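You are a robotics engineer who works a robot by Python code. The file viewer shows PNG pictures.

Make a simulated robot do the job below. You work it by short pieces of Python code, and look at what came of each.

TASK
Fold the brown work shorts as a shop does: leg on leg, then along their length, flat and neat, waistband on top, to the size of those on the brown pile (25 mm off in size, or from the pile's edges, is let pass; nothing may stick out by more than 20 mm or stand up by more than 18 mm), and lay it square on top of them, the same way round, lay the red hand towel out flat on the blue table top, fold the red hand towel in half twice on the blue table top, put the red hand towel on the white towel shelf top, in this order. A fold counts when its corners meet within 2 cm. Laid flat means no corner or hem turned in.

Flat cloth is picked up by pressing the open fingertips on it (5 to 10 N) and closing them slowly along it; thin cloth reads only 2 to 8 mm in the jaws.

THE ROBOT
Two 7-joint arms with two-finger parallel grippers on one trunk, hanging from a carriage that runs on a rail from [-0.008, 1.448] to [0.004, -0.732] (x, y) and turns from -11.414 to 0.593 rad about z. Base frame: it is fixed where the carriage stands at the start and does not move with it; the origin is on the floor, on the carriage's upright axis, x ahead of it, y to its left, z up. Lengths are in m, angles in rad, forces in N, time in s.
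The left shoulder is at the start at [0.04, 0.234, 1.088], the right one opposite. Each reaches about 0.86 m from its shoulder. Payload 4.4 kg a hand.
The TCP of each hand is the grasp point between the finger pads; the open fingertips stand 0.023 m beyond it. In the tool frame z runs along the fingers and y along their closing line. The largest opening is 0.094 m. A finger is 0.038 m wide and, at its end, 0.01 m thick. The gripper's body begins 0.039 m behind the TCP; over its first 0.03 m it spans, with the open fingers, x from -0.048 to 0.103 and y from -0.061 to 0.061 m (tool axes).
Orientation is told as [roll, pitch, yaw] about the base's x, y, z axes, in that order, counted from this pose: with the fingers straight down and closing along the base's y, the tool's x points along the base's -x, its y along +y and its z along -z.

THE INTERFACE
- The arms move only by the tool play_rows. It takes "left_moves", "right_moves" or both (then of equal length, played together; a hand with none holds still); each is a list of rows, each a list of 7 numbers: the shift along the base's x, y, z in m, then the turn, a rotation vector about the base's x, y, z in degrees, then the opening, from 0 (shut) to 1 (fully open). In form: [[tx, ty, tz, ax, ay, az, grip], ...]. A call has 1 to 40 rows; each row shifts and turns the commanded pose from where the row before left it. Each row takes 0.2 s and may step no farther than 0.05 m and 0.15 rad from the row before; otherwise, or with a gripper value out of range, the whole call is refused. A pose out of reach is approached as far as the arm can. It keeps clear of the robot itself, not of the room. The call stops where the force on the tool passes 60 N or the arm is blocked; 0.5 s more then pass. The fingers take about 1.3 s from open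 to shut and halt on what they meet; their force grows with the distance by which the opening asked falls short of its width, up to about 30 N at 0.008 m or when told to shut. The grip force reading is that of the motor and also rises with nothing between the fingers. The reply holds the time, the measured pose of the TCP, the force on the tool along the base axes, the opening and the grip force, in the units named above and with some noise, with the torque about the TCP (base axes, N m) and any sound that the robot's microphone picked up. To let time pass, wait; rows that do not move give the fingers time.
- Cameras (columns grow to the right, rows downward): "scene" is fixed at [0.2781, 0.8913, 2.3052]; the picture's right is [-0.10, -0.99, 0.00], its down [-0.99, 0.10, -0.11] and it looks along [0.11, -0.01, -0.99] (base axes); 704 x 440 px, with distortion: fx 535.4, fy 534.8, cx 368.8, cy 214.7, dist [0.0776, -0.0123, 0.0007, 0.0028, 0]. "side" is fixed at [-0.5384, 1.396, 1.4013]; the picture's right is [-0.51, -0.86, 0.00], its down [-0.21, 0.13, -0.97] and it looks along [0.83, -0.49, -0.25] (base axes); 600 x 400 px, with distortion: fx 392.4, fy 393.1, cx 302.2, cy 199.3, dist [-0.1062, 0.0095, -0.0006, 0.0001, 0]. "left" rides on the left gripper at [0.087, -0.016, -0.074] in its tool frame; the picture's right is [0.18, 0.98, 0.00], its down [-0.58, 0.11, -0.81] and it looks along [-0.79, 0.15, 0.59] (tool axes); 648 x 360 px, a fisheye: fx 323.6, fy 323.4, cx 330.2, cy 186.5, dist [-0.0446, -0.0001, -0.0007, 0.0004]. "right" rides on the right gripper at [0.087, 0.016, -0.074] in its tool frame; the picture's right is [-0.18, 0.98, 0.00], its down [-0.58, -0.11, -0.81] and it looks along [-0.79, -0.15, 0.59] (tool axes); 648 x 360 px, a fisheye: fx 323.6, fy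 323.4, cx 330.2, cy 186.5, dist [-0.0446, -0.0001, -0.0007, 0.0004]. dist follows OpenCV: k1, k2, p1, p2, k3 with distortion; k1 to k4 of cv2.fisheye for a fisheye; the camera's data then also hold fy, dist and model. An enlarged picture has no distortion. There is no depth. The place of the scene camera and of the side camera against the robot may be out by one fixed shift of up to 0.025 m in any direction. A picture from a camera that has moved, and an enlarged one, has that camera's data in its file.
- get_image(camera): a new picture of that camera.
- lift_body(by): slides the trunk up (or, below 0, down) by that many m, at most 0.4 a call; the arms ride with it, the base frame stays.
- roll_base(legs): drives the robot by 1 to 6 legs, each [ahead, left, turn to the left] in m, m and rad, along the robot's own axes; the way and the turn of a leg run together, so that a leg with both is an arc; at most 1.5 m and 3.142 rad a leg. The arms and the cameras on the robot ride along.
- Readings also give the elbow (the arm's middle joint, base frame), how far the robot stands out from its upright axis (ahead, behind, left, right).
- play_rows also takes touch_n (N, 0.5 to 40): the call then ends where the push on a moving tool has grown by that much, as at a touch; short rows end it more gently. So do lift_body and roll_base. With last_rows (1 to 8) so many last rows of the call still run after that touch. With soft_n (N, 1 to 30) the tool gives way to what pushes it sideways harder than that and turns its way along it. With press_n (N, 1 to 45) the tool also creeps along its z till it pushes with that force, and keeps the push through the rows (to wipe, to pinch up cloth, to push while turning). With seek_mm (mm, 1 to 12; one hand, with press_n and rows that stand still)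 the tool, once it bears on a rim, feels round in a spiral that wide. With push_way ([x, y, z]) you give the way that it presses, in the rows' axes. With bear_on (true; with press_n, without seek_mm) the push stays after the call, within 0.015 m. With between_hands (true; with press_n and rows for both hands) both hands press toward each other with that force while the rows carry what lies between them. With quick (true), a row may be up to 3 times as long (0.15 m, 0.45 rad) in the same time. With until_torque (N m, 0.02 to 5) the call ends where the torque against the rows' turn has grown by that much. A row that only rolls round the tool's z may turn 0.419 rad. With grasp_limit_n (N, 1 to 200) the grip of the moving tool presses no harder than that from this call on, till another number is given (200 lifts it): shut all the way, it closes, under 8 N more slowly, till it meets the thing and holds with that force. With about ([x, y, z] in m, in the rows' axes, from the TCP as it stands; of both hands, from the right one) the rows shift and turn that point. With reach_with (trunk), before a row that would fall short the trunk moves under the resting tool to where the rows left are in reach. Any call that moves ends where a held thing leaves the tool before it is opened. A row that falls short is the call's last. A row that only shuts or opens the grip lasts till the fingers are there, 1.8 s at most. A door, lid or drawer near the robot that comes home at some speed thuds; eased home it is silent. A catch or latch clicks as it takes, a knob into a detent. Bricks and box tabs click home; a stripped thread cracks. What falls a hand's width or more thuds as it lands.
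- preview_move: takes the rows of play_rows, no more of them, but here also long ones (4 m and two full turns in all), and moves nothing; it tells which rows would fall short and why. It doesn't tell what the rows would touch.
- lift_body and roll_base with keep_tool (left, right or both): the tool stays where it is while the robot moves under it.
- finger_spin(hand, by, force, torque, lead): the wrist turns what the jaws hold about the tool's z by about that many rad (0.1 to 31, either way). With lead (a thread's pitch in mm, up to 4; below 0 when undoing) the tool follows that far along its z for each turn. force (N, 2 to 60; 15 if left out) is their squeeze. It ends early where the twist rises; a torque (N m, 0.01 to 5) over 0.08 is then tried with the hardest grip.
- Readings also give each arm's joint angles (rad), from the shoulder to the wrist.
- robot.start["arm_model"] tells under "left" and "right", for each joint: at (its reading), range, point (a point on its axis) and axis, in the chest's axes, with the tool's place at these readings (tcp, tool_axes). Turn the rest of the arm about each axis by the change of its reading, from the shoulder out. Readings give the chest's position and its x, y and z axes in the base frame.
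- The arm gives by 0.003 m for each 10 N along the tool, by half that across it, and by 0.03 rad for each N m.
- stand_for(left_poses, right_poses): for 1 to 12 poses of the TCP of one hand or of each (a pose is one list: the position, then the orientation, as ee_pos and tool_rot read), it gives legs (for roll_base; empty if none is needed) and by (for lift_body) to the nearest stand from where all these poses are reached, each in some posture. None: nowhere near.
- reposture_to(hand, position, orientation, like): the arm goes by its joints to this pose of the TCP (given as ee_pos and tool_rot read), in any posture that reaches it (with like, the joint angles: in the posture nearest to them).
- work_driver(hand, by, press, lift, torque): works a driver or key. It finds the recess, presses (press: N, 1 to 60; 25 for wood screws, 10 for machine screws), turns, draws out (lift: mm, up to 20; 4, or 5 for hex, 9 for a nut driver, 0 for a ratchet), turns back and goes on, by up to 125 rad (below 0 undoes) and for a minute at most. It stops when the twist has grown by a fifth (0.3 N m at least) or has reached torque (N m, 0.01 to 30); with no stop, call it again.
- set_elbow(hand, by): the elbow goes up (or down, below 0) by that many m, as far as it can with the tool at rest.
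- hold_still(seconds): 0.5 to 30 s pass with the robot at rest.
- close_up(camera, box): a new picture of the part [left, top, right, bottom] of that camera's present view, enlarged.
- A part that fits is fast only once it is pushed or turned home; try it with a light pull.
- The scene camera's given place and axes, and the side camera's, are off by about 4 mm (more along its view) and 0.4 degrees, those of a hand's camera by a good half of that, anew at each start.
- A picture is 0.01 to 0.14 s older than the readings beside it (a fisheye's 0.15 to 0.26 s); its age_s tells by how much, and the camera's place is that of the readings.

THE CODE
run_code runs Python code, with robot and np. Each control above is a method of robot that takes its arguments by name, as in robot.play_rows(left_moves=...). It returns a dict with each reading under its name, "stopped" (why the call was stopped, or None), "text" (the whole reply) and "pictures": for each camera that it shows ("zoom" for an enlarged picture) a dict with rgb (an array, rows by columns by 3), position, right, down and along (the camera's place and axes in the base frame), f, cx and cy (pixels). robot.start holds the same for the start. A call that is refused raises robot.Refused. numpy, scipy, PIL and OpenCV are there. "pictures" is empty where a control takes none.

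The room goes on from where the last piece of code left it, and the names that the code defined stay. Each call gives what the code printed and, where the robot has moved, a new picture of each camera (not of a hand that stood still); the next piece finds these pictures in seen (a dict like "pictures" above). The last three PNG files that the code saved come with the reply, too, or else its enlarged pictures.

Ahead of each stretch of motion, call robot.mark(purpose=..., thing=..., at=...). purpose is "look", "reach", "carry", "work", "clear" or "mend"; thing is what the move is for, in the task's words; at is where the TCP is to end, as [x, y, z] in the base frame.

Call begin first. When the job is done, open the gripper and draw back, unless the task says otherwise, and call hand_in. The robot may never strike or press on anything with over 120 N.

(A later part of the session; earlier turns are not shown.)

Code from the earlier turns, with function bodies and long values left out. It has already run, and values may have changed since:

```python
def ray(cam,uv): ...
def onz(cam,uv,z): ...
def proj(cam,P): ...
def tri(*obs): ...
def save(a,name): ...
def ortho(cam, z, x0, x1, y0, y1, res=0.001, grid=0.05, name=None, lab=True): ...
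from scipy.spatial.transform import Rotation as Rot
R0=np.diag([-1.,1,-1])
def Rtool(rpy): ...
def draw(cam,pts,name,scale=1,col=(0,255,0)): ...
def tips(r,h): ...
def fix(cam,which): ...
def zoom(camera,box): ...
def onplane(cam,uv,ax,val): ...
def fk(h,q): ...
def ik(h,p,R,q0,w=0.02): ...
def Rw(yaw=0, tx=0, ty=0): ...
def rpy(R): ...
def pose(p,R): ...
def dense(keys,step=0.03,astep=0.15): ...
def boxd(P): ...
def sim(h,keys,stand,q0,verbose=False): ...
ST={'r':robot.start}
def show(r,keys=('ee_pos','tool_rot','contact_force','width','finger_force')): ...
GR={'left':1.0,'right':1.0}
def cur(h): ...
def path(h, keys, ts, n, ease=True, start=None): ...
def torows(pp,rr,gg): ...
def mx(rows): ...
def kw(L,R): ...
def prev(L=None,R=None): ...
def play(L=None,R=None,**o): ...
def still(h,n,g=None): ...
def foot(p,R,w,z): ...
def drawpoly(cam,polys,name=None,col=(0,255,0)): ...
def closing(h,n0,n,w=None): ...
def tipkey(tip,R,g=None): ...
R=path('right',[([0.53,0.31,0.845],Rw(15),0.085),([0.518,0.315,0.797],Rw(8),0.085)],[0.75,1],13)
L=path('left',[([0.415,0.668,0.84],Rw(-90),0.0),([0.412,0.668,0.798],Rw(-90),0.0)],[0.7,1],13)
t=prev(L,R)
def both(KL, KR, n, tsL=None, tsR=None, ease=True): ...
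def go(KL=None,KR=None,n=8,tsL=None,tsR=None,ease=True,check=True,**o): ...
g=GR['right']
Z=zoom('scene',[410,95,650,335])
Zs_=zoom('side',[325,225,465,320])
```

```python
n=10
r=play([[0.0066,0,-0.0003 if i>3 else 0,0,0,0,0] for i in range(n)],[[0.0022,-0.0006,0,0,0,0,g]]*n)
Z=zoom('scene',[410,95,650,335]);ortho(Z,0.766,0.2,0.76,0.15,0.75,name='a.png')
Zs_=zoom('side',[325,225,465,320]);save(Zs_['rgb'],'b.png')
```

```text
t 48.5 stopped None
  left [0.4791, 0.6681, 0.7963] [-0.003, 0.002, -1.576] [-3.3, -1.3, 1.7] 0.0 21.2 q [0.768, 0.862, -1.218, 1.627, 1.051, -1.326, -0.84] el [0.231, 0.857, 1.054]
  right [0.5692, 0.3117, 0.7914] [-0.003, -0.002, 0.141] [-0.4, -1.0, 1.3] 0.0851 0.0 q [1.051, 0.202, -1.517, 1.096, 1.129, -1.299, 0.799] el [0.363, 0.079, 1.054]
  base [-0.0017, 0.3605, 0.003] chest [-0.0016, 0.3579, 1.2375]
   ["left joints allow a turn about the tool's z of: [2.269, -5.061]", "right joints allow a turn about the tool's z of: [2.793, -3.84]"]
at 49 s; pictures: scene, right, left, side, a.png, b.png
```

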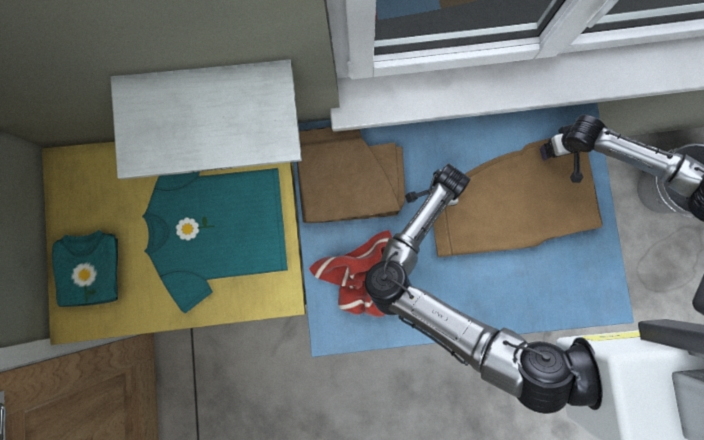

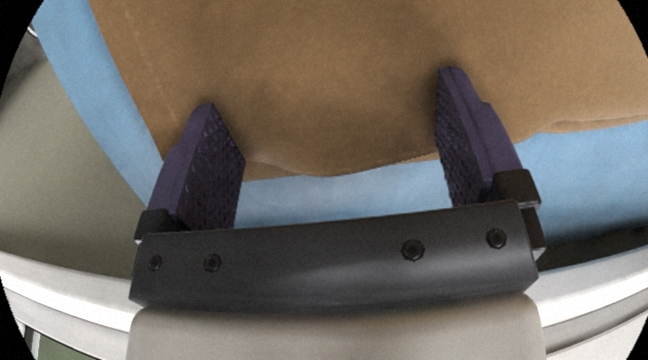

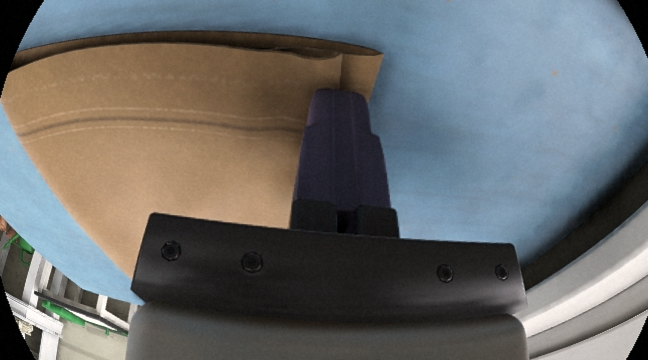

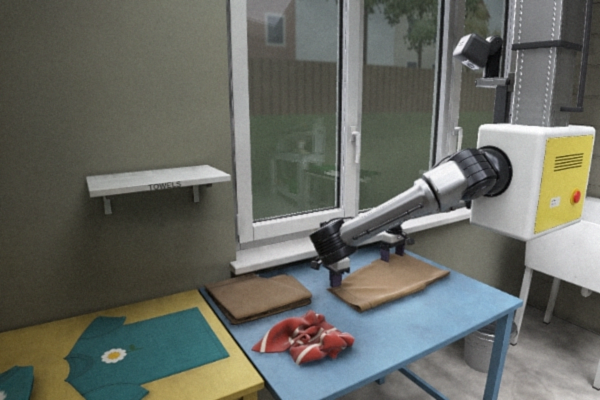

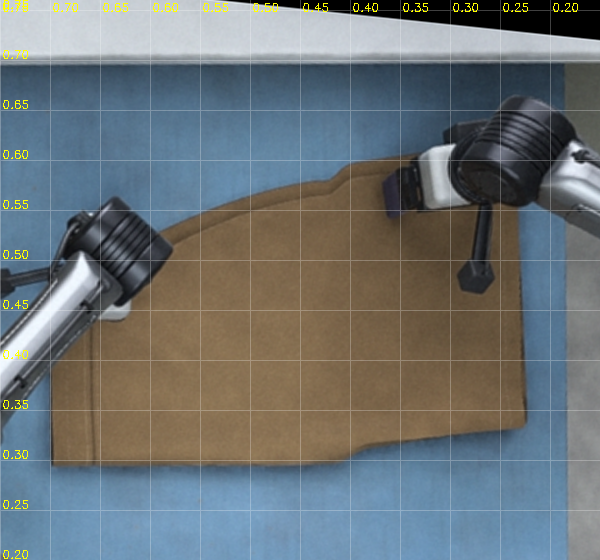

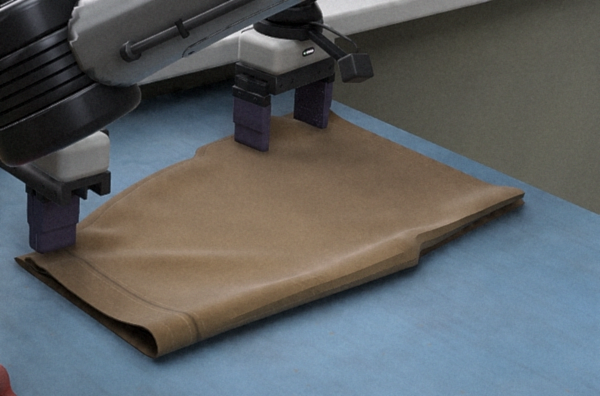

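```python
robot.mark(purpose='reach',thing='brown work shorts',at=[0.313,0.43,0.84])
r=go([([0.478,0.667,0.83],Rw(-88),0.0),([0.37,0.53,0.87],Rw(-30),0.05),([0.313,0.43,0.845],Rw(0),0.056)],
     [([0.569,0.314,0.825],Rw(8),0.085),([0.568,0.38,0.85],Rw(3,0,6),0.065),([0.57,0.43,0.835],Rw(0,0,10),0.056)],16,[0.15,0.68,1])
Z=zoom('scene',[410,95,650,335]);ortho(Z,0.766,0.2,0.76,0.15,0.75,name='a.png')
Zs_=zoom('side',[325,225,465,320]);save(Zs_['rgb'],'b.png')
ZLh=zoom('left',[180,0,500,220]);ZRh=zoom('right',[160,0,480,220])
a=drawpoly(ZLh,foot(*cur('left')[:2],0.056,0.768));b=drawpoly(ZRh,foot(*cur('right')[:2],0.056,0.766))
save(np.hstack([a,b]),'c.png')
```

```text
t 52.7 stopped None
  left [0.3122, 0.4301, 0.8449] [0.003, 0.0, 0.0] [-0.6, 1.1, -0.2] 0.0553 0.1 q [0.525, 0.475, -1.185, 2.14, 0.688, -1.841, 1.347] el [0.222, 0.737, 0.944]
  right [0.5703, 0.4295, 0.8346] [0.002, 0.173, 0.002] [0.3, -1.3, 0.7] 0.0562 0.1 q [1.115, -0.162, -1.438, 0.656, 1.262, -1.457, 0.815] el [0.368, 0.214, 1.081]
  base [-0.0017, 0.3605, 0.003] chest [-0.0017, 0.3579, 1.238]
   ["left joints allow a turn about the tool's z of: [5.236, -1.92]", "right joints allow a turn about the tool's z of: [2.269, -3.84]"]
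at 53 s; pictures: scene, right, left, side, a.png, b.png, c.png
```

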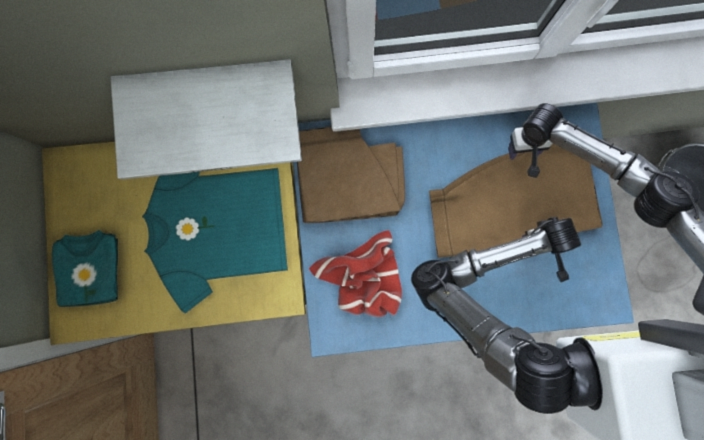

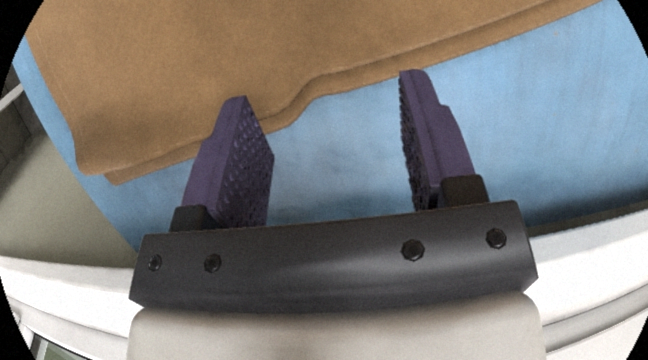

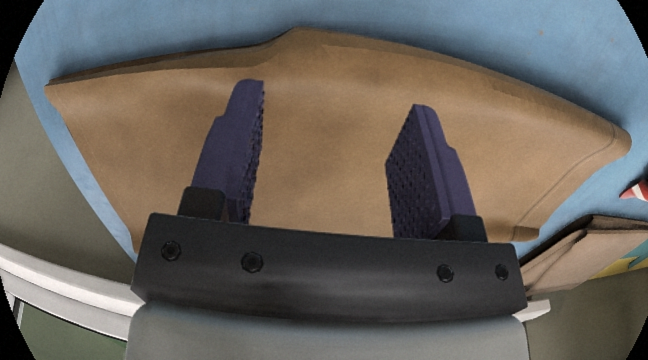

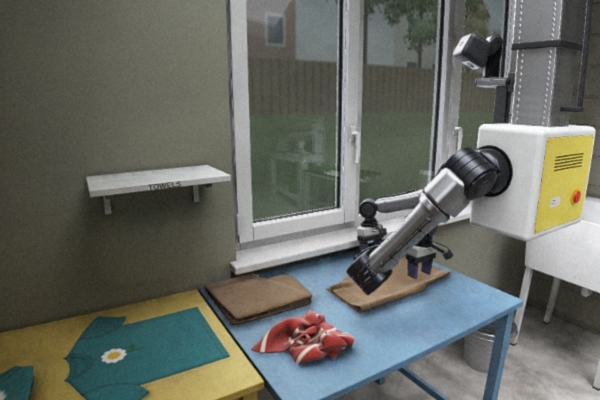

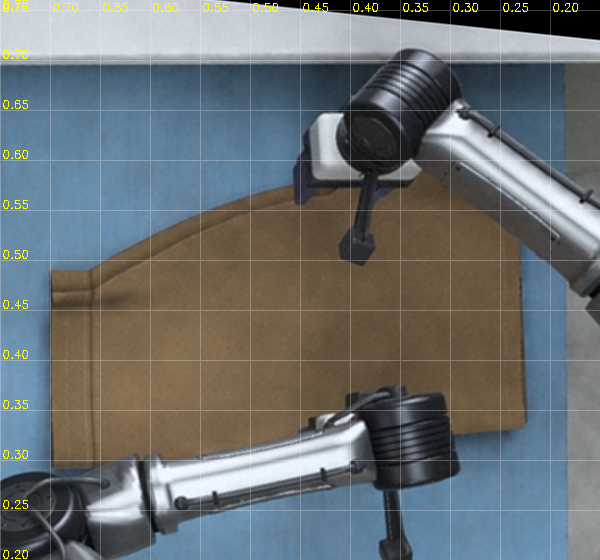

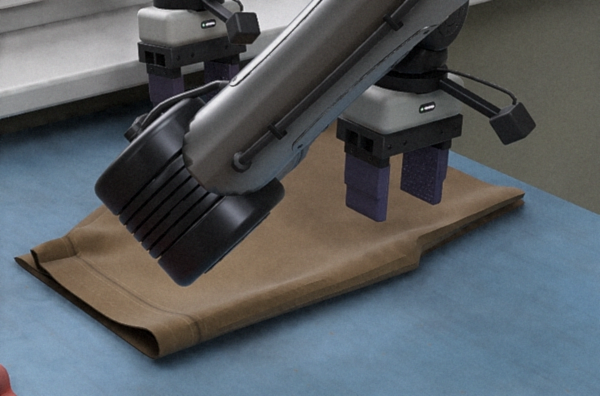

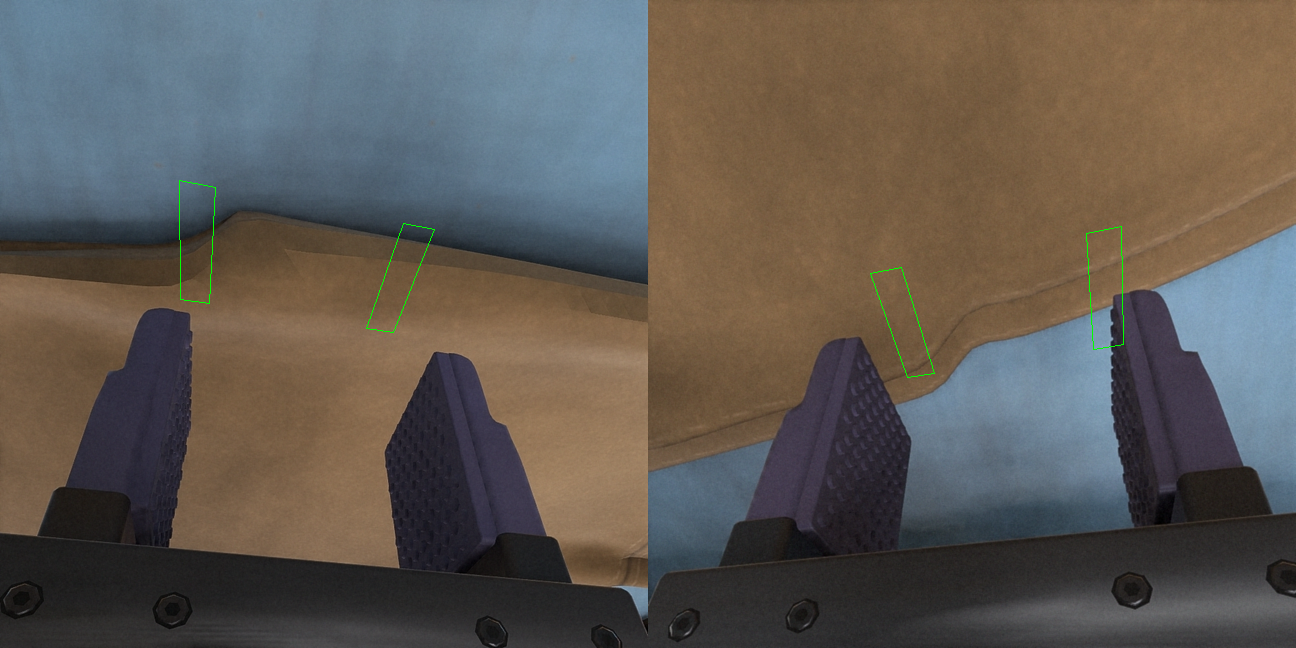

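```python
print('lower edge',onz(ZRh,[(200,408),(250,396),(285,388),(325,346),(400,330),(450,316),(520,288)],0.764))
print('upper edge',onz(ZRh,[(200,392),(250,376),(275,362),(322,308),(400,290),(450,268),(520,240)],0.768))
print('straight edge',onz(ZLh,[(100,242),(170,246),(200,236),(238,212),(330,224),(420,243),(520,264)],0.768))
Zw=zoom('side',[322,275,382,315]);save(Zw['rgb'],'a.png')
Zw2=zoom('scene',[420,165,490,215]);save(Zw2['rgb'],'b.png')
Zw3=zoom('left',[480,100,648,260]);save(Zw3['rgb'],'c.png')
```

```text
lower edge [[0.5958 0.3639 0.764 ]
 [0.5936 0.3848 0.764 ]
 [0.5924 0.3988 0.764 ]
 [0.5782 0.4171 0.764 ]
 [0.5766 0.4433 0.764 ]
 [0.5745 0.46   0.764 ]
 [0.5689 0.482  0.764 ]]
upper edge [[0.5866 0.3687 0.768 ]
 [0.5831 0.389  0.768 ]
 [0.5792 0.3994 0.768 ]
 [0.5631 0.4198 0.768 ]
 [0.5615 0.4449 0.768 ]
 [0.5574 0.4603 0.768 ]
 [0.5529 0.4804 0.768 ]]
straight edge [[0.3156 0.3681 0.768 ]
 [0.313  0.3893 0.768 ]
 [0.3082 0.3984 0.768 ]
 [0.2989 0.4092 0.768 ]
 [0.2974 0.4367 0.768 ]
 [0.298  0.4655 0.768 ]
 [0.2987 0.4998 0.768 ]]
at 53 s; pictures: a.png, b.png, c.png
```

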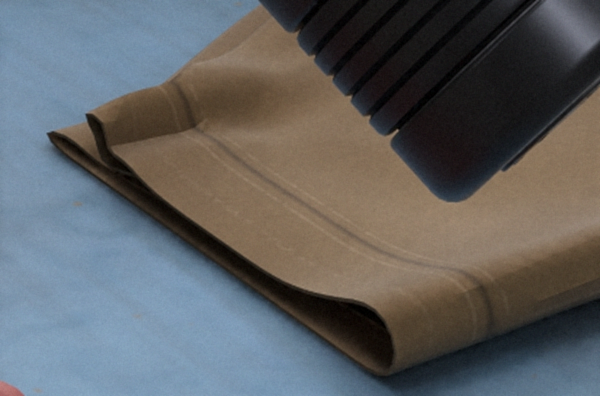

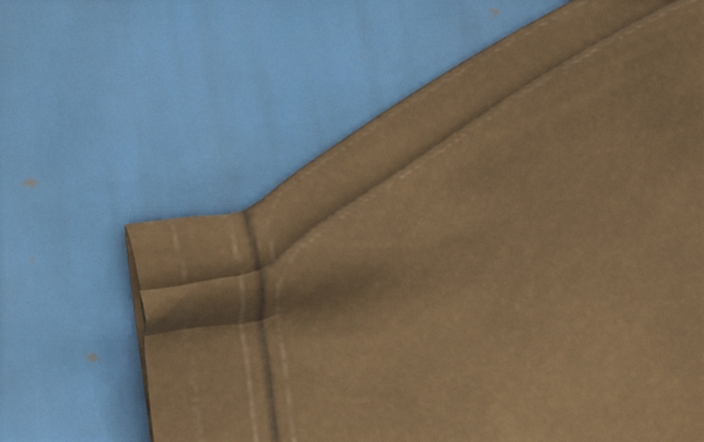

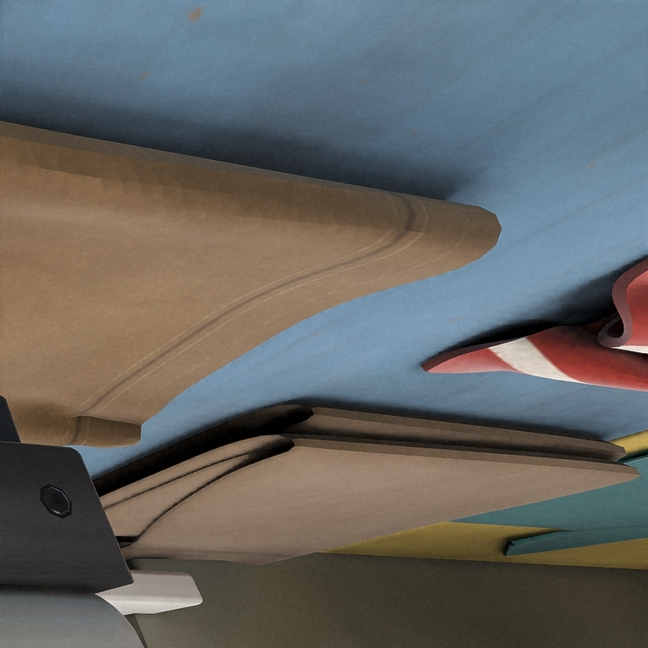

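```python
robot.mark(purpose='work',thing='brown work shorts',at=[0.468,0.676,0.79])
r=go([([0.44,0.65,0.84],Rw(0),0.014),([0.458,0.676,0.815],Rw(0),0.014),([0.468,0.676,0.793],Rw(0),0.014)],None,12,[0.62,0.82,1])
r=play(still('left',6),None,press_n=18)
Zw=zoom('side',[322,275,382,315]);save(Zw['rgb'],'a.png')
robot.mark(purpose='work',thing='brown work shorts',at=[0.306,0.65,0.80])
r=go([([0.466,0.675,0.82],Rw(0),0.02),([0.33,0.655,0.835],Rw(0),0.06),([0.306,0.652,0.815],Rw(0),0.06)],None,10,[0.2,0.8,1])
Zw=zoom('side',[322,275,382,315]);save(Zw['rgb'],'b.png')
Zw2=zoom('scene',[420,165,490,215]);save(Zw2['rgb'],'c.png')
```

```text
t 55.7 stopped None
  left [0.4682, 0.676, 0.7927] [-0.002, 0.002, 0.004] [-1.2, 2.0, 0.8] 0.0139 0.0 q [0.59, 0.84, -0.979, 1.651, 0.958, -1.41, 0.672] el [0.203, 0.854, 1.024]
  right [0.5704, 0.4297, 0.8347] [0.004, 0.175, 0.002] [0.3, -1.3, 1.1] 0.0562 0.1 q [1.115, -0.162, -1.438, 0.654, 1.262, -1.456, 0.813] el [0.368, 0.215, 1.082]
  base [-0.0017, 0.3605, 0.003] chest [-0.0016, 0.358, 1.2385]
   ["left joints allow a turn about the tool's z of: [3.84, -3.491]"]
t 57.1 stopped None
  left [0.4691, 0.6763, 0.7884] [-0.005, 0.005, 0.003] [-4.2, 1.0, 17.7] 0.0137 0.1 q [0.586, 0.833, -0.979, 1.635, 0.96, -1.405, 0.663] el [0.203, 0.852, 1.022]
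  right [0.5705, 0.4303, 0.8345] [0.004, 0.175, 0.002] [0.1, -1.1, 1.5] 0.0562 0.1 q [1.115, -0.162, -1.438, 0.654, 1.262, -1.456, 0.813] el [0.367, 0.215, 1.082]
  base [-0.0017, 0.3605, 0.003] chest [-0.0014, 0.3584, 1.2386]
   ["left joints allow a turn about the tool's z of: [3.84, -3.491]"]
t 59.5 stopped None
  left [0.3048, 0.6511, 0.8077] [0.007, -0.002, 0.002] [1.7, 0.8, 0.3] 0.0601 0.1 q [0.311, 1.061, -1.0, 2.176, 0.794, -1.401, 1.014] el [0.117, 0.906, 1.048]
  right [0.5701, 0.4296, 0.8347] [0.004, 0.175, 0.002] [0.6, -0.9, 1.2] 0.0562 0.0 q [1.115, -0.162, -1.438, 0.654, 1.262, -1.456, 0.815] el [0.368, 0.215, 1.082]
  base [-0.0017, 0.3605, 0.003] chest [-0.0018, 0.358, 1.2385]
   ["left joints allow a turn about the tool's z of: [4.189, -3.316]"]
at 60 s; pictures: scene, left, side, a.png, b.png, c.png
```

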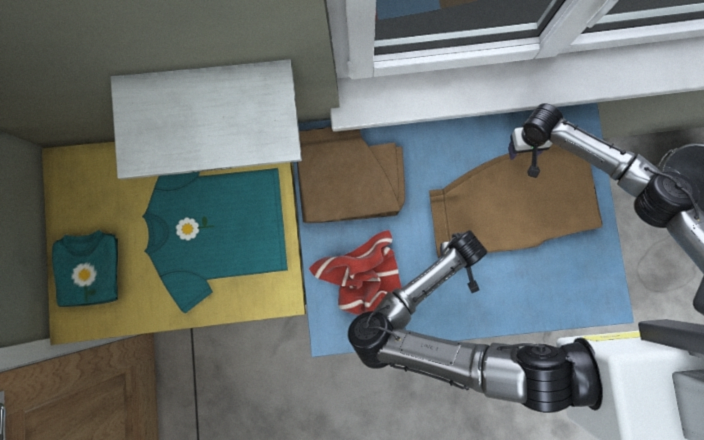

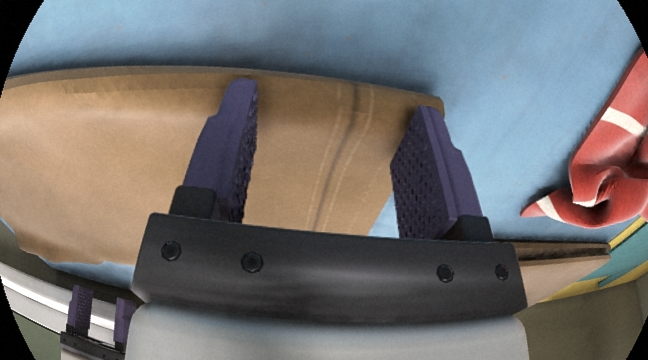

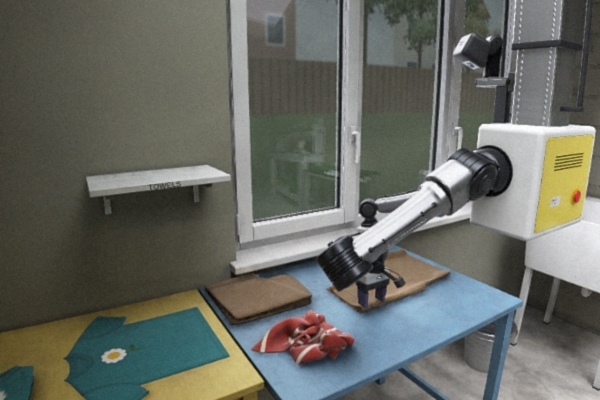

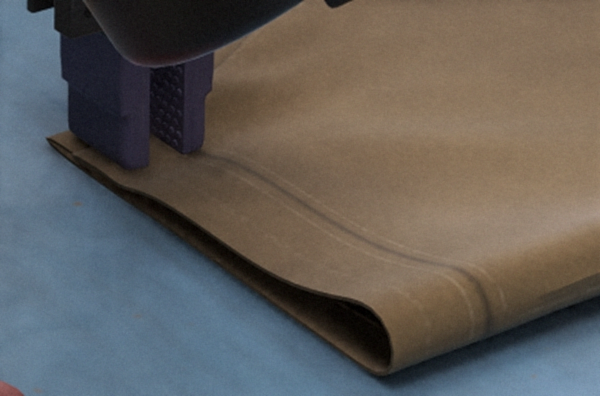

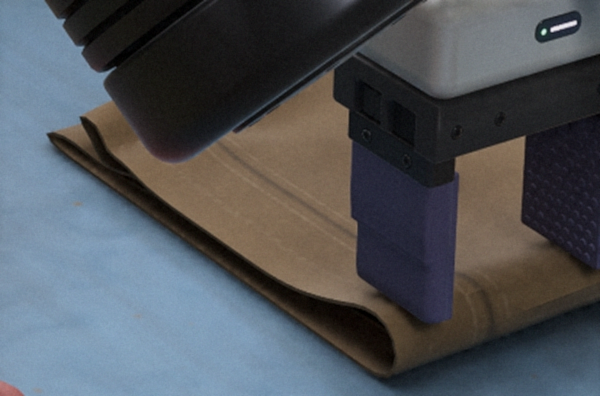

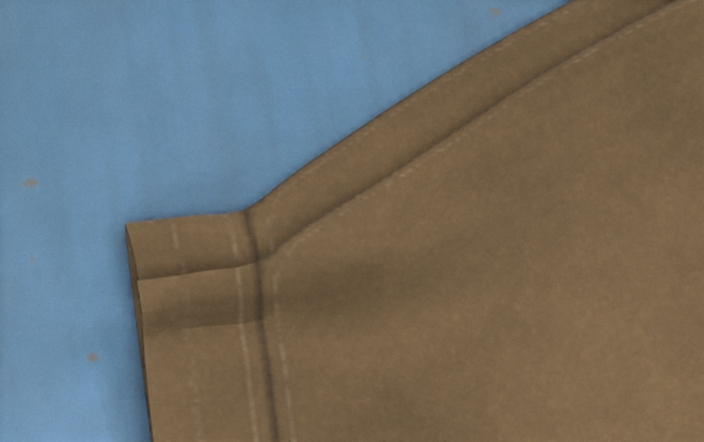

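```python
robot.mark(purpose='work',thing='brown work shorts',at=[0.305,0.651,0.789])
g=GR['left']
r=play([[0,0,-0.007,0,0,0,g]]*2+still('left',5),None,press_n=16)
Zw=zoom('side',[322,275,382,315]);save(Zw['rgb'],'a.png')
r=go([([0.305,0.648,0.822],Rw(0),0.06),([0.307,0.56,0.826],Rw(0),0.06),([0.307,0.545,0.818],Rw(0),0.06)],None,7,[0.3,0.8,1])
Zw=zoom('side',[322,275,382,315]);save(Zw['rgb'],'b.png')
Zw=zoom('left',[330,20,630,220]);save(Zw['rgb'],'c.png')
```

```text
t 61.2 stopped None
  left [0.3053, 0.6514, 0.7874] [0.005, -0.007, -0.002] [-4.0, -1.1, 17.2] 0.0599 0.0 q [0.291, 1.038, -1.012, 2.128, 0.759, -1.361, 0.995] el [0.115, 0.901, 1.039]
  right [0.5702, 0.4302, 0.8346] [0.004, 0.175, 0.002] [0.5, -0.7, 1.1] 0.0562 0.1 q [1.115, -0.162, -1.438, 0.654, 1.262, -1.456, 0.813] el [0.367, 0.215, 1.082]
  base [-0.0017, 0.3605, 0.003] chest [-0.0017, 0.3583, 1.2385]
   ["left joints allow a turn about the tool's z of: [4.538, -3.316]"]
t 63.1 stopped None
  left [0.3066, 0.5453, 0.8129] [0.0, 0.005, 0.0] [0.5, 1.0, -0.4] 0.0601 0.0 q [0.374, 0.778, -1.059, 2.187, 0.698, -1.637, 1.154] el [0.157, 0.836, 0.978]
  right [0.5703, 0.4297, 0.8348] [0.004, 0.175, 0.002] [0.0, -1.2, 1.4] 0.0562 0.0 q [1.115, -0.162, -1.438, 0.654, 1.262, -1.456, 0.815] el [0.368, 0.215, 1.082]
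  base [-0.0017, 0.3605, 0.003] chest [-0.0016, 0.358, 1.2385]
   ["left joints allow a turn about the tool's z of: [4.887, -2.967]"]
at 63 s; pictures: scene, left, side, a.png, b.png, c.png
```

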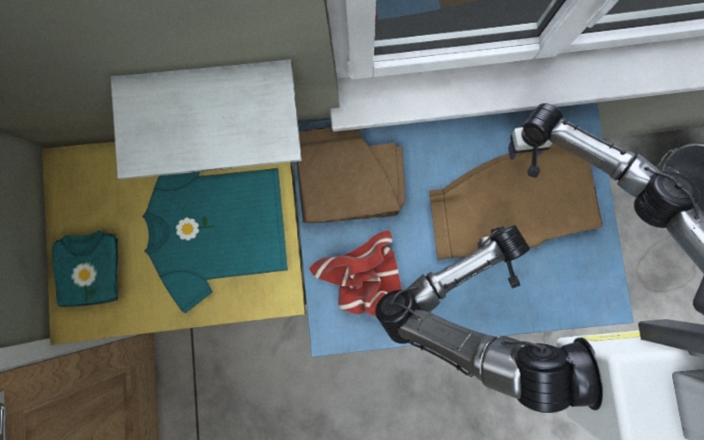

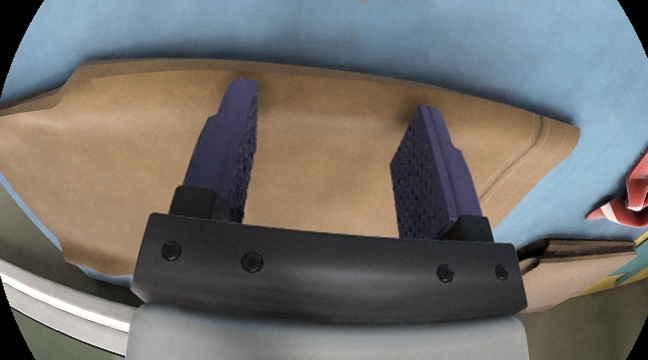

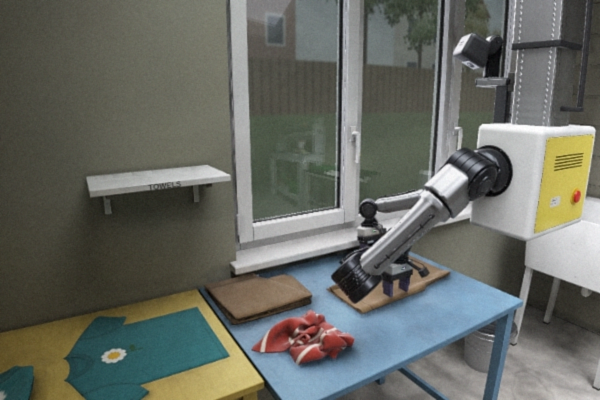

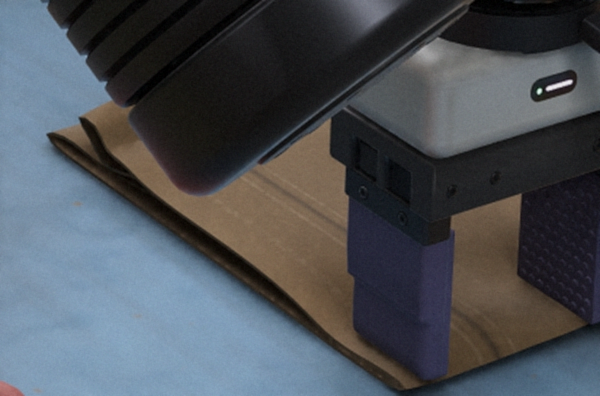

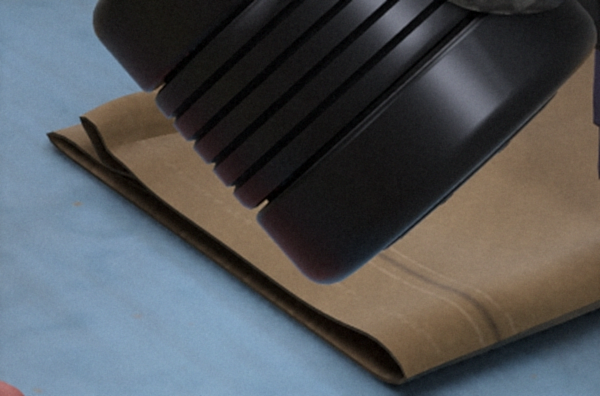

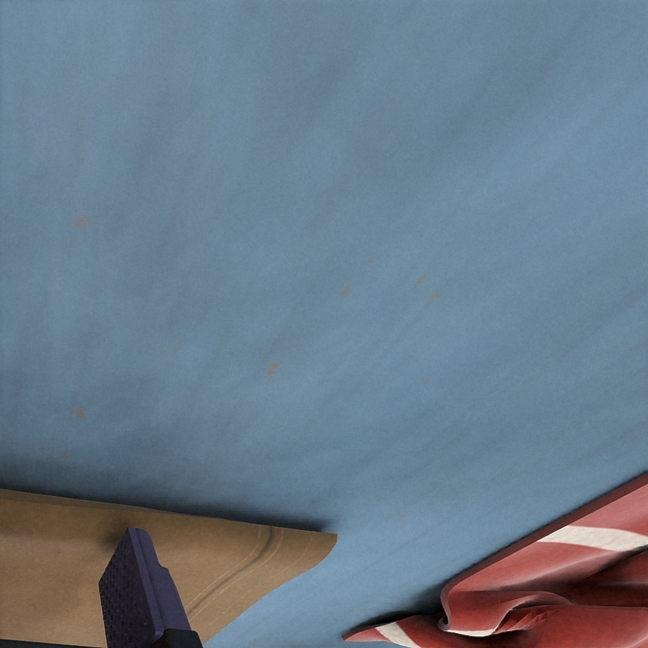

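```python
g=GR['left']
r=play([[-0.001,0,-0.009,0,0,0,g]]*2+still('left',4),None,press_n=16)
def Rl(yaw,pitch=0,roll=0):
    # yaw about z, then lean about the hand's own closing line (pitch) and finger width line (roll)
    return Rot.from_euler('z',yaw,degrees=True).as_matrix()@Rot.from_euler('y',pitch,degrees=True).as_matrix()@Rot.from_euler('x',roll,degrees=True).as_matrix()@R0
RR=Rl(10,12,-0.7)
pR=np.array([0.583,0.431,0.772])-RR@[-0.019,0,0.023]
print(pR)
robot.mark(purpose='reach',thing='brown work shorts',at=[0.312,0.43,0.79])
r=go([([0.305,0.542,0.826],Rw(0),0.058),([0.312,0.44,0.832],Rw(0),0.056),([0.312,0.43,0.815],Rw(0),0.056)],[(pR+[0,0,0.026],Rl(3,11),0.056),(pR+[0,0,0.008],RR,0.056),(pR,RR,0.056)],9,[0.25,0.75,1])
ZLh=zoom('left',[180,0,500,220]);ZRh=zoom('right',[160,0,480,220])
a=drawpoly(ZLh,foot(*cur('left')[:2],0.056,0.768));b=drawpoly(ZRh,foot(*cur('right')[:2],0.056,0.765))
save(np.hstack([a,b]),'c.png')
```

```text
t 64.5 stopped None
  left [0.3052, 0.545, 0.7872] [-0.002, 0.0, -0.002] [-1.6, 1.2, 14.5] 0.0601 0.0 q [0.344, 0.766, -1.079, 2.129, 0.653, -1.578, 1.133] el [0.15, 0.832, 0.971]
  right [0.5705, 0.4301, 0.8346] [0.004, 0.175, 0.002] [0.3, -1.6, 1.8] 0.0562 0.1 q [1.115, -0.162, -1.438, 0.654, 1.262, -1.456, 0.813] el [0.367, 0.215, 1.082]
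  base [-0.0017, 0.3605, 0.003] chest [-0.0014, 0.3583, 1.2386]
   ["left joints allow a turn about the tool's z of: [4.887, -2.967]"]
[0.5694 0.4289 0.7984]
t 66.9 stopped None
  left [0.3114, 0.4292, 0.8097] [-0.002, 0.0, 0.0] [-1.2, 0.8, -0.5] 0.0571 0.1 q [0.44, 0.463, -1.157, 2.065, 0.6, -1.78, 1.267] el [0.198, 0.734, 0.929]
  right [0.5692, 0.428, 0.7994] [-0.012, 0.208, 0.171] [-0.2, -0.2, 0.8] 0.0562 0.0 q [1.103, -0.387, -1.501, 0.159, 1.321, -1.382, 0.401] el [0.338, 0.294, 1.089]
  base [-0.0017, 0.3605, 0.003] chest [-0.0016, 0.3576, 1.2384]
   ["left joints allow a turn about the tool's z of: [5.236, -2.618]", "right joints allow a turn about the tool's z of: [2.618, -3.491]"]
at 67 s; pictures: scene, right, left, side, c.png
```

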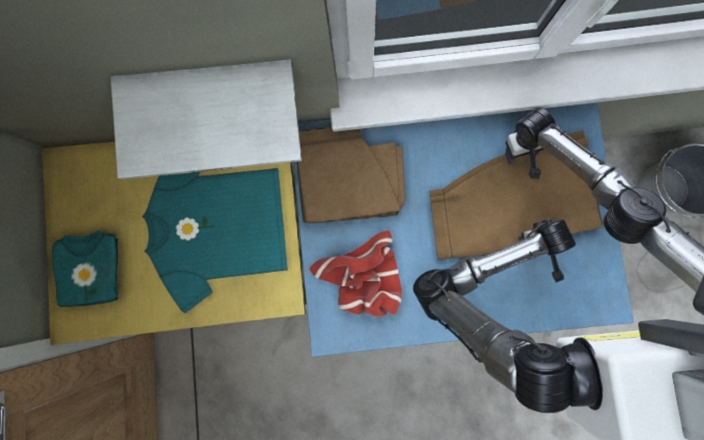

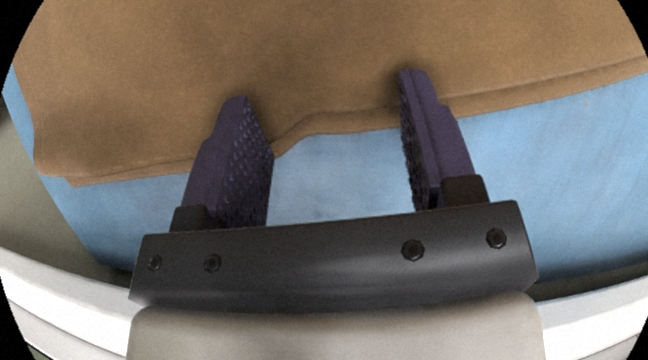

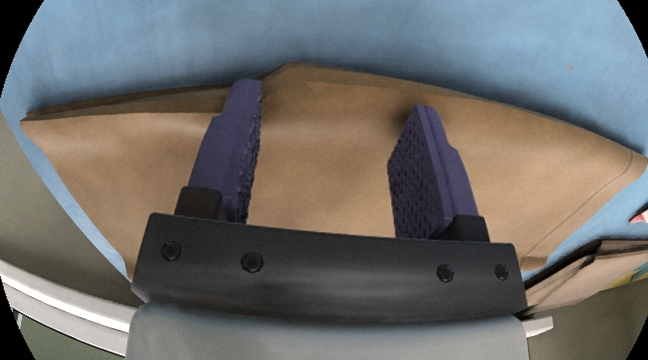

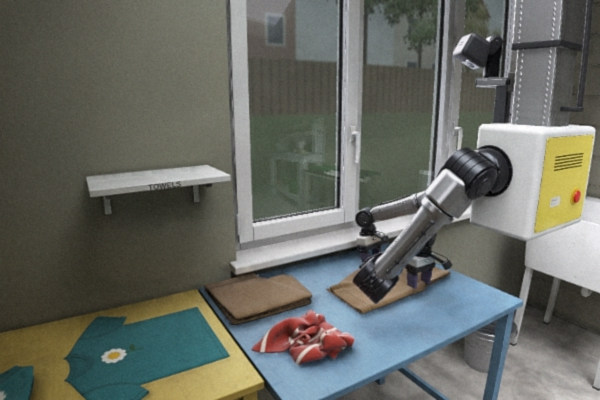

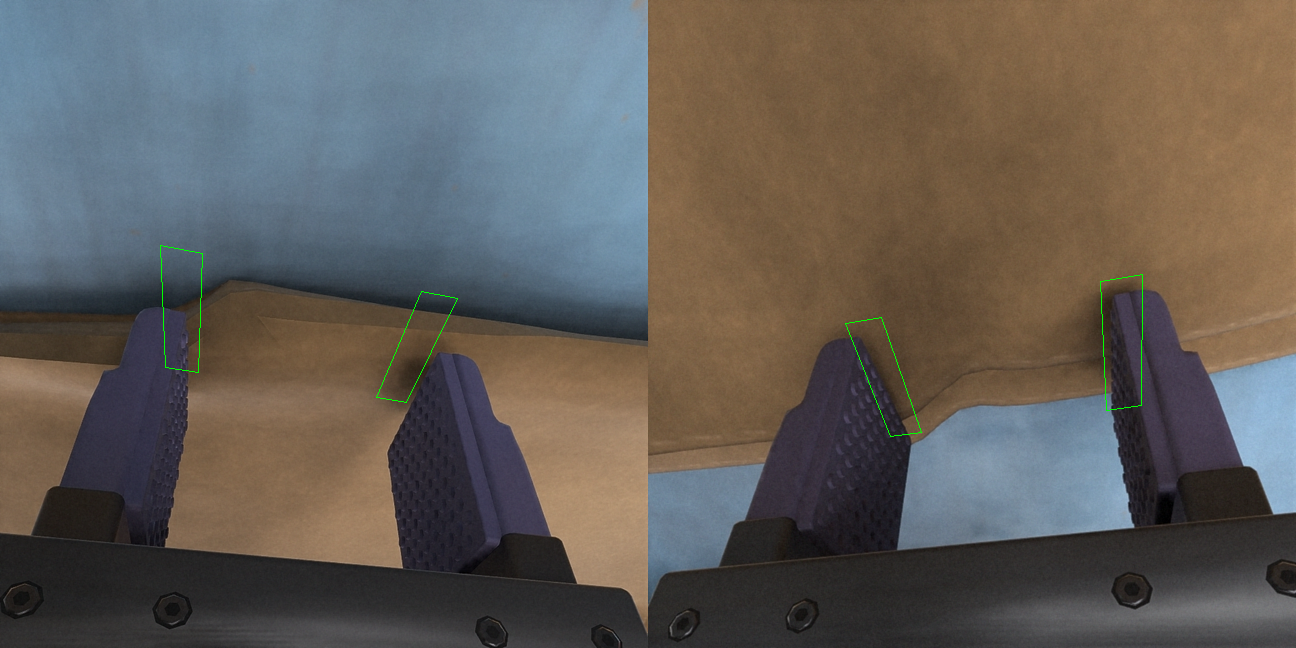

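```python
r=ST['r'];qL=r['left_joint angles'];qR=r['right_joint angles']
pl,Rl_,_=cur('left');pr,Rr_,_=cur('right')
for st in [(0.36,0.3,1.238),(0.42,0.2,1.238),(0.45,0,1.238),(0.45,0.3,1.238),(0.5,0.3,1.238),(0.42,0.45,1.238)]:
    out=[]
    for h,p,R,q in(('left',pl,Rl_,qL),('right',pr,Rr_,qR)):
        for s in np.linspace(0,1,5):
            sti=tuple(np.array((0.36,0,1.238))*(1-s)+np.array(st)*s)
            w,q=sim(h,[(p,R),(p-[0,0,0.015],R)],sti,q)
        w2,q2=sim(h,[(p,R),(p+[0,0,0.31],R)],st,q)
        out+= [w,q.round(2),w2]
    print(st,'\n L',*out[:3],'\n R',*out[3:])
```

```text
(0.36, 0.3, 1.238) 
 L [0.    0.    0.194 0.216 0.923] [ 0.54  0.23 -1.3   1.85  0.59 -1.75  1.07] [0.    0.    0.183 0.    0.925] 
 R [0.039 0.157 0.233 0.    1.073] [ 1.09 -0.19 -1.46  0.03  1.42 -1.45  0.35] [0.093 0.301 0.236 0.    1.08 ]
(0.42, 0.2, 1.238) 
 L [0.    0.    0.19  0.19  0.915] [ 0.51  0.16 -1.3   1.81  0.55 -1.78  1.18] [0.    0.    0.177 0.    0.918] 
 R [0.041 0.166 0.233 0.    1.072] [ 1.09 -0.19 -1.47  0.03  1.41 -1.46  0.26] [0.091 0.308 0.235 0.    1.079]
(0.45, 0, 1.238) 
 L [0.    0.    0.187 0.173 0.91 ] [ 0.46  0.22 -1.23  1.87  0.52 -1.79  1.32] [0.    0.    0.177 0.    0.912] 
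 R [0.022 0.088 0.218 0.    1.079] [ 1.09 -0.32 -1.55  0.03  1.41 -1.4   0.21] [0.064 0.23  0.22  0.    1.086]
(0.45, 0.3, 1.238) 
 L [0.    0.    0.185 0.198 0.918] [ 0.53  0.01 -1.36  1.69  0.53 -1.77  1.15] [0.    0.    0.161 0.    0.92 ] 
 R [0.06  0.244 0.241 0.    1.063] [ 1.07 -0.05 -1.45  0.03  1.45 -1.51  0.21] [0.117 0.381 0.244 0.    1.07 ]
(0.5, 0.3, 1.238) 
 L [0.    0.    0.178 0.208 0.922] [ 0.52 -0.11 -1.39  1.58  0.51 -1.76  1.17] [0.    0.    0.147 0.    0.924] 
 R [0.069 0.28  0.246 0.    1.058] [ 1.06  0.02 -1.45  0.03  1.46 -1.54  0.13] [0.132 0.416 0.249 0.    1.065]
(0.42, 0.45, 1.238) 
 L [0.    0.    0.185 0.215 0.923] [ 0.55 -0.02 -1.4   1.66  0.55 -1.75  1.04] [0.    0.    0.154 0.    0.926] 
 R [0.073 0.295 0.247 0.    1.057] [ 1.06  0.04 -1.43  0.03  1.48 -1.54  0.25] [0.138 0.43  0.25  0.    1.064]
at 67 s; pictures: none, as the robot has not moved
```

```python
for q4 in (0.035,0.1,0.16,0.25,0.35,0.45,0.6,0.8,1.0):
    q=np.array(qR);q[3]=q4;_,_,p=fk('right',q);print(q4,round(np.linalg.norm(p[5]-p[1]),4),end=' | ')
print()
g=GR['right']
prev(None,[[0,0,-0.004,0,0,0,g]]*4)
prev([[0,0,0.02,0,0,0,g]]*15,[[0,0,0.02,0,0,0,g]]*15)
print(ST['r']['text'])
```

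```text
0.035 0.701 | 0.1 0.7022 | 0.16 0.7028 | 0.25 0.7023 | 0.35 0.7002 | 0.45 0.6964 | 0.6 0.6873 | 0.8 0.6693 | 1.0 0.6447 | 
max step (np.float64(0.004), np.float64(0.0))
right hand would fall short: row 3 (row 3: the arm is stretched; short by 0.005 m and 0.0 rad; the last pose is in reach with the trunk moved by -0.05 m; with reach_with the robot looks for a place from which the rows are in reach)
max step (np.float64(0.02), np.float64(0.0)) (np.float64(0.02), np.float64(0.0))
every row is in reach
clock: 66.9
left_ee_pos: [0.3114, 0.4292, 0.8097]
left_tool_rot: [-0.002, 0.0, 0.0]
left_contact_force: [-1.2, 0.8, -0.5]
left_ft_torque: [-0.15, 0.05, 0.18]
left_width: 0.0571
left_finger_force: 0.1
left_joint angles: [0.44, 0.463, -1.157, 2.065, 0.6, -1.78, 1.267]
left_elbow: [0.198, 0.734, 0.929]
right_ee_pos: [0.5692, 0.428, 0.7994]
right_tool_rot: [-0.012, 0.208, 0.171]
right_contact_force: [-0.2, -0.2, 0.8]
right_ft_torque: [0.07, -0.23, -0.18]
right_width: 0.0562
right_finger_force: 0.0
right_joint angles: [1.103, -0.387, -1.501, 0.159, 1.321, -1.382, 0.401]
right_elbow: [0.338, 0.294, 1.089]
left joints allow a turn about the tool's z of: [5.236, -2.618]
right joints allow a turn about the tool's z of: [2.618, -3.491]
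trunk travel left (down, up): [-0.376, 0.394]
robot x, y, heading: [-0.0017, 0.3605, 0.003]
stands out: [0.66, 0.09, 0.45, 0.31]
chest position: [-0.0016, 0.3576, 1.2384]
chest axes: [[1.0, 0.0, 0.0], [0.0, 1.0, -0.0003], [0.0, 0.0003, 1.0]]
at 67 s; pictures: scene, side
```

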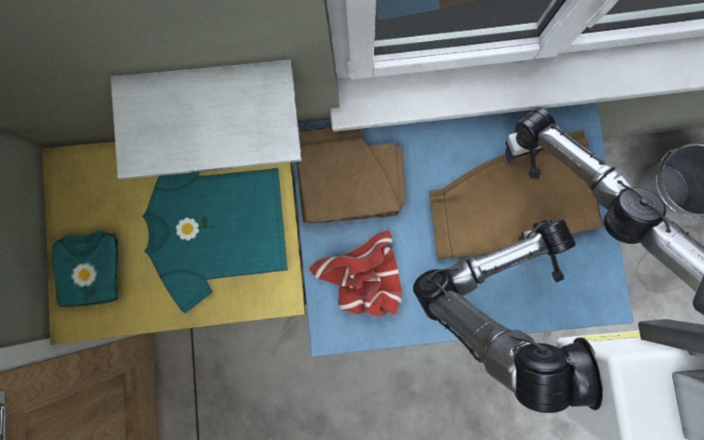

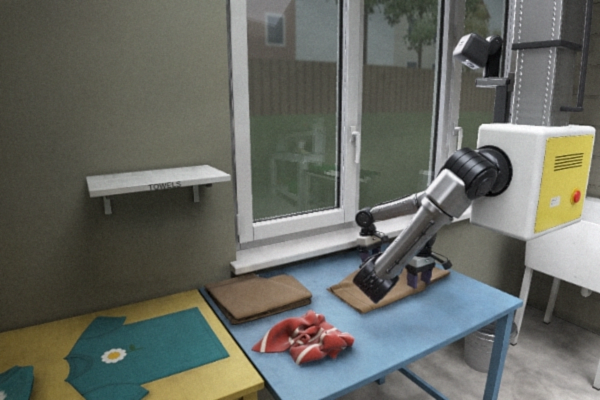

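```python
robot.mark(purpose='reach',thing='brown work shorts',at=[0.312,0.43,0.79])
r=show(robot.roll_base(legs=[[0,0.08,0]],keep_tool='both'))
print(cur('right')[0]-pR)
```

```text
t 68.3 stopped None
  left [0.3119, 0.4306, 0.8097] [-0.002, 0.002, 0.0] [0.4, 1.1, -1.8] 0.0571 0.0 q [0.442, 0.456, -1.159, 2.059, 0.6, -1.782, 1.267] el [0.199, 0.734, 0.928]
  right [0.5695, 0.4288, 0.7991] [-0.011, 0.208, 0.171] [-0.4, -0.4, 1.1] 0.0562 0.1 q [1.107, -0.429, -1.491, 0.059, 1.326, -1.367, 0.344] el [0.332, 0.311, 1.094]
  base [0.0005, 0.3609, 0.003] chest [-0.0016, 0.3613, 1.2384]
   ['cut short: leg 1']
[ 0.0001 -0.0001  0.0007]
at 68 s; pictures: scene, side
```

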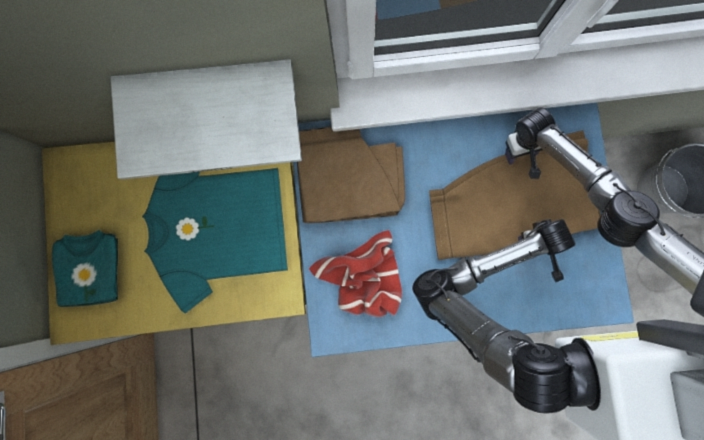

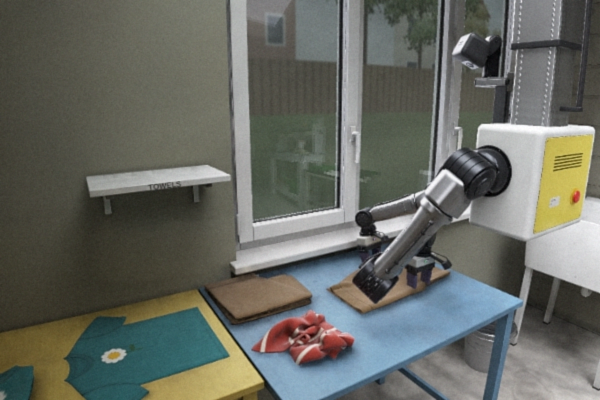

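```python
robot.mark(purpose='mend',thing='brown work shorts',at=[0.56,0.42,0.83])
g=GR['right']
rows=[[-0.003,-0.003,0.008,0,0,0,g]]*4
prev(None,rows)
r=play(None,rows)
```

```text
max step (np.float64(0.0091), np.float64(0.0))
every row is in reach
t 69.9 stopped None
  left [0.3117, 0.4304, 0.8096] [-0.002, 0.002, 0.0] [1.6, 2.5, -1.0] 0.0571 0.0 q [0.44, 0.456, -1.159, 2.059, 0.599, -1.78, 1.267] el [0.199, 0.734, 0.929]
  right [0.5575, 0.4163, 0.8314] [-0.012, 0.206, 0.171] [1.0, -0.7, 0.6] 0.0562 0.0 q [1.129, -0.106, -1.525, 0.754, 1.325, -1.482, 0.705] el [0.373, 0.198, 1.083]
  base [0.0005, 0.3608, 0.003] chest [-0.0017, 0.3612, 1.2389]
   ["right joints allow a turn about the tool's z of: [2.269, -3.665]"]
at 70 s; pictures: scene, right, side
```

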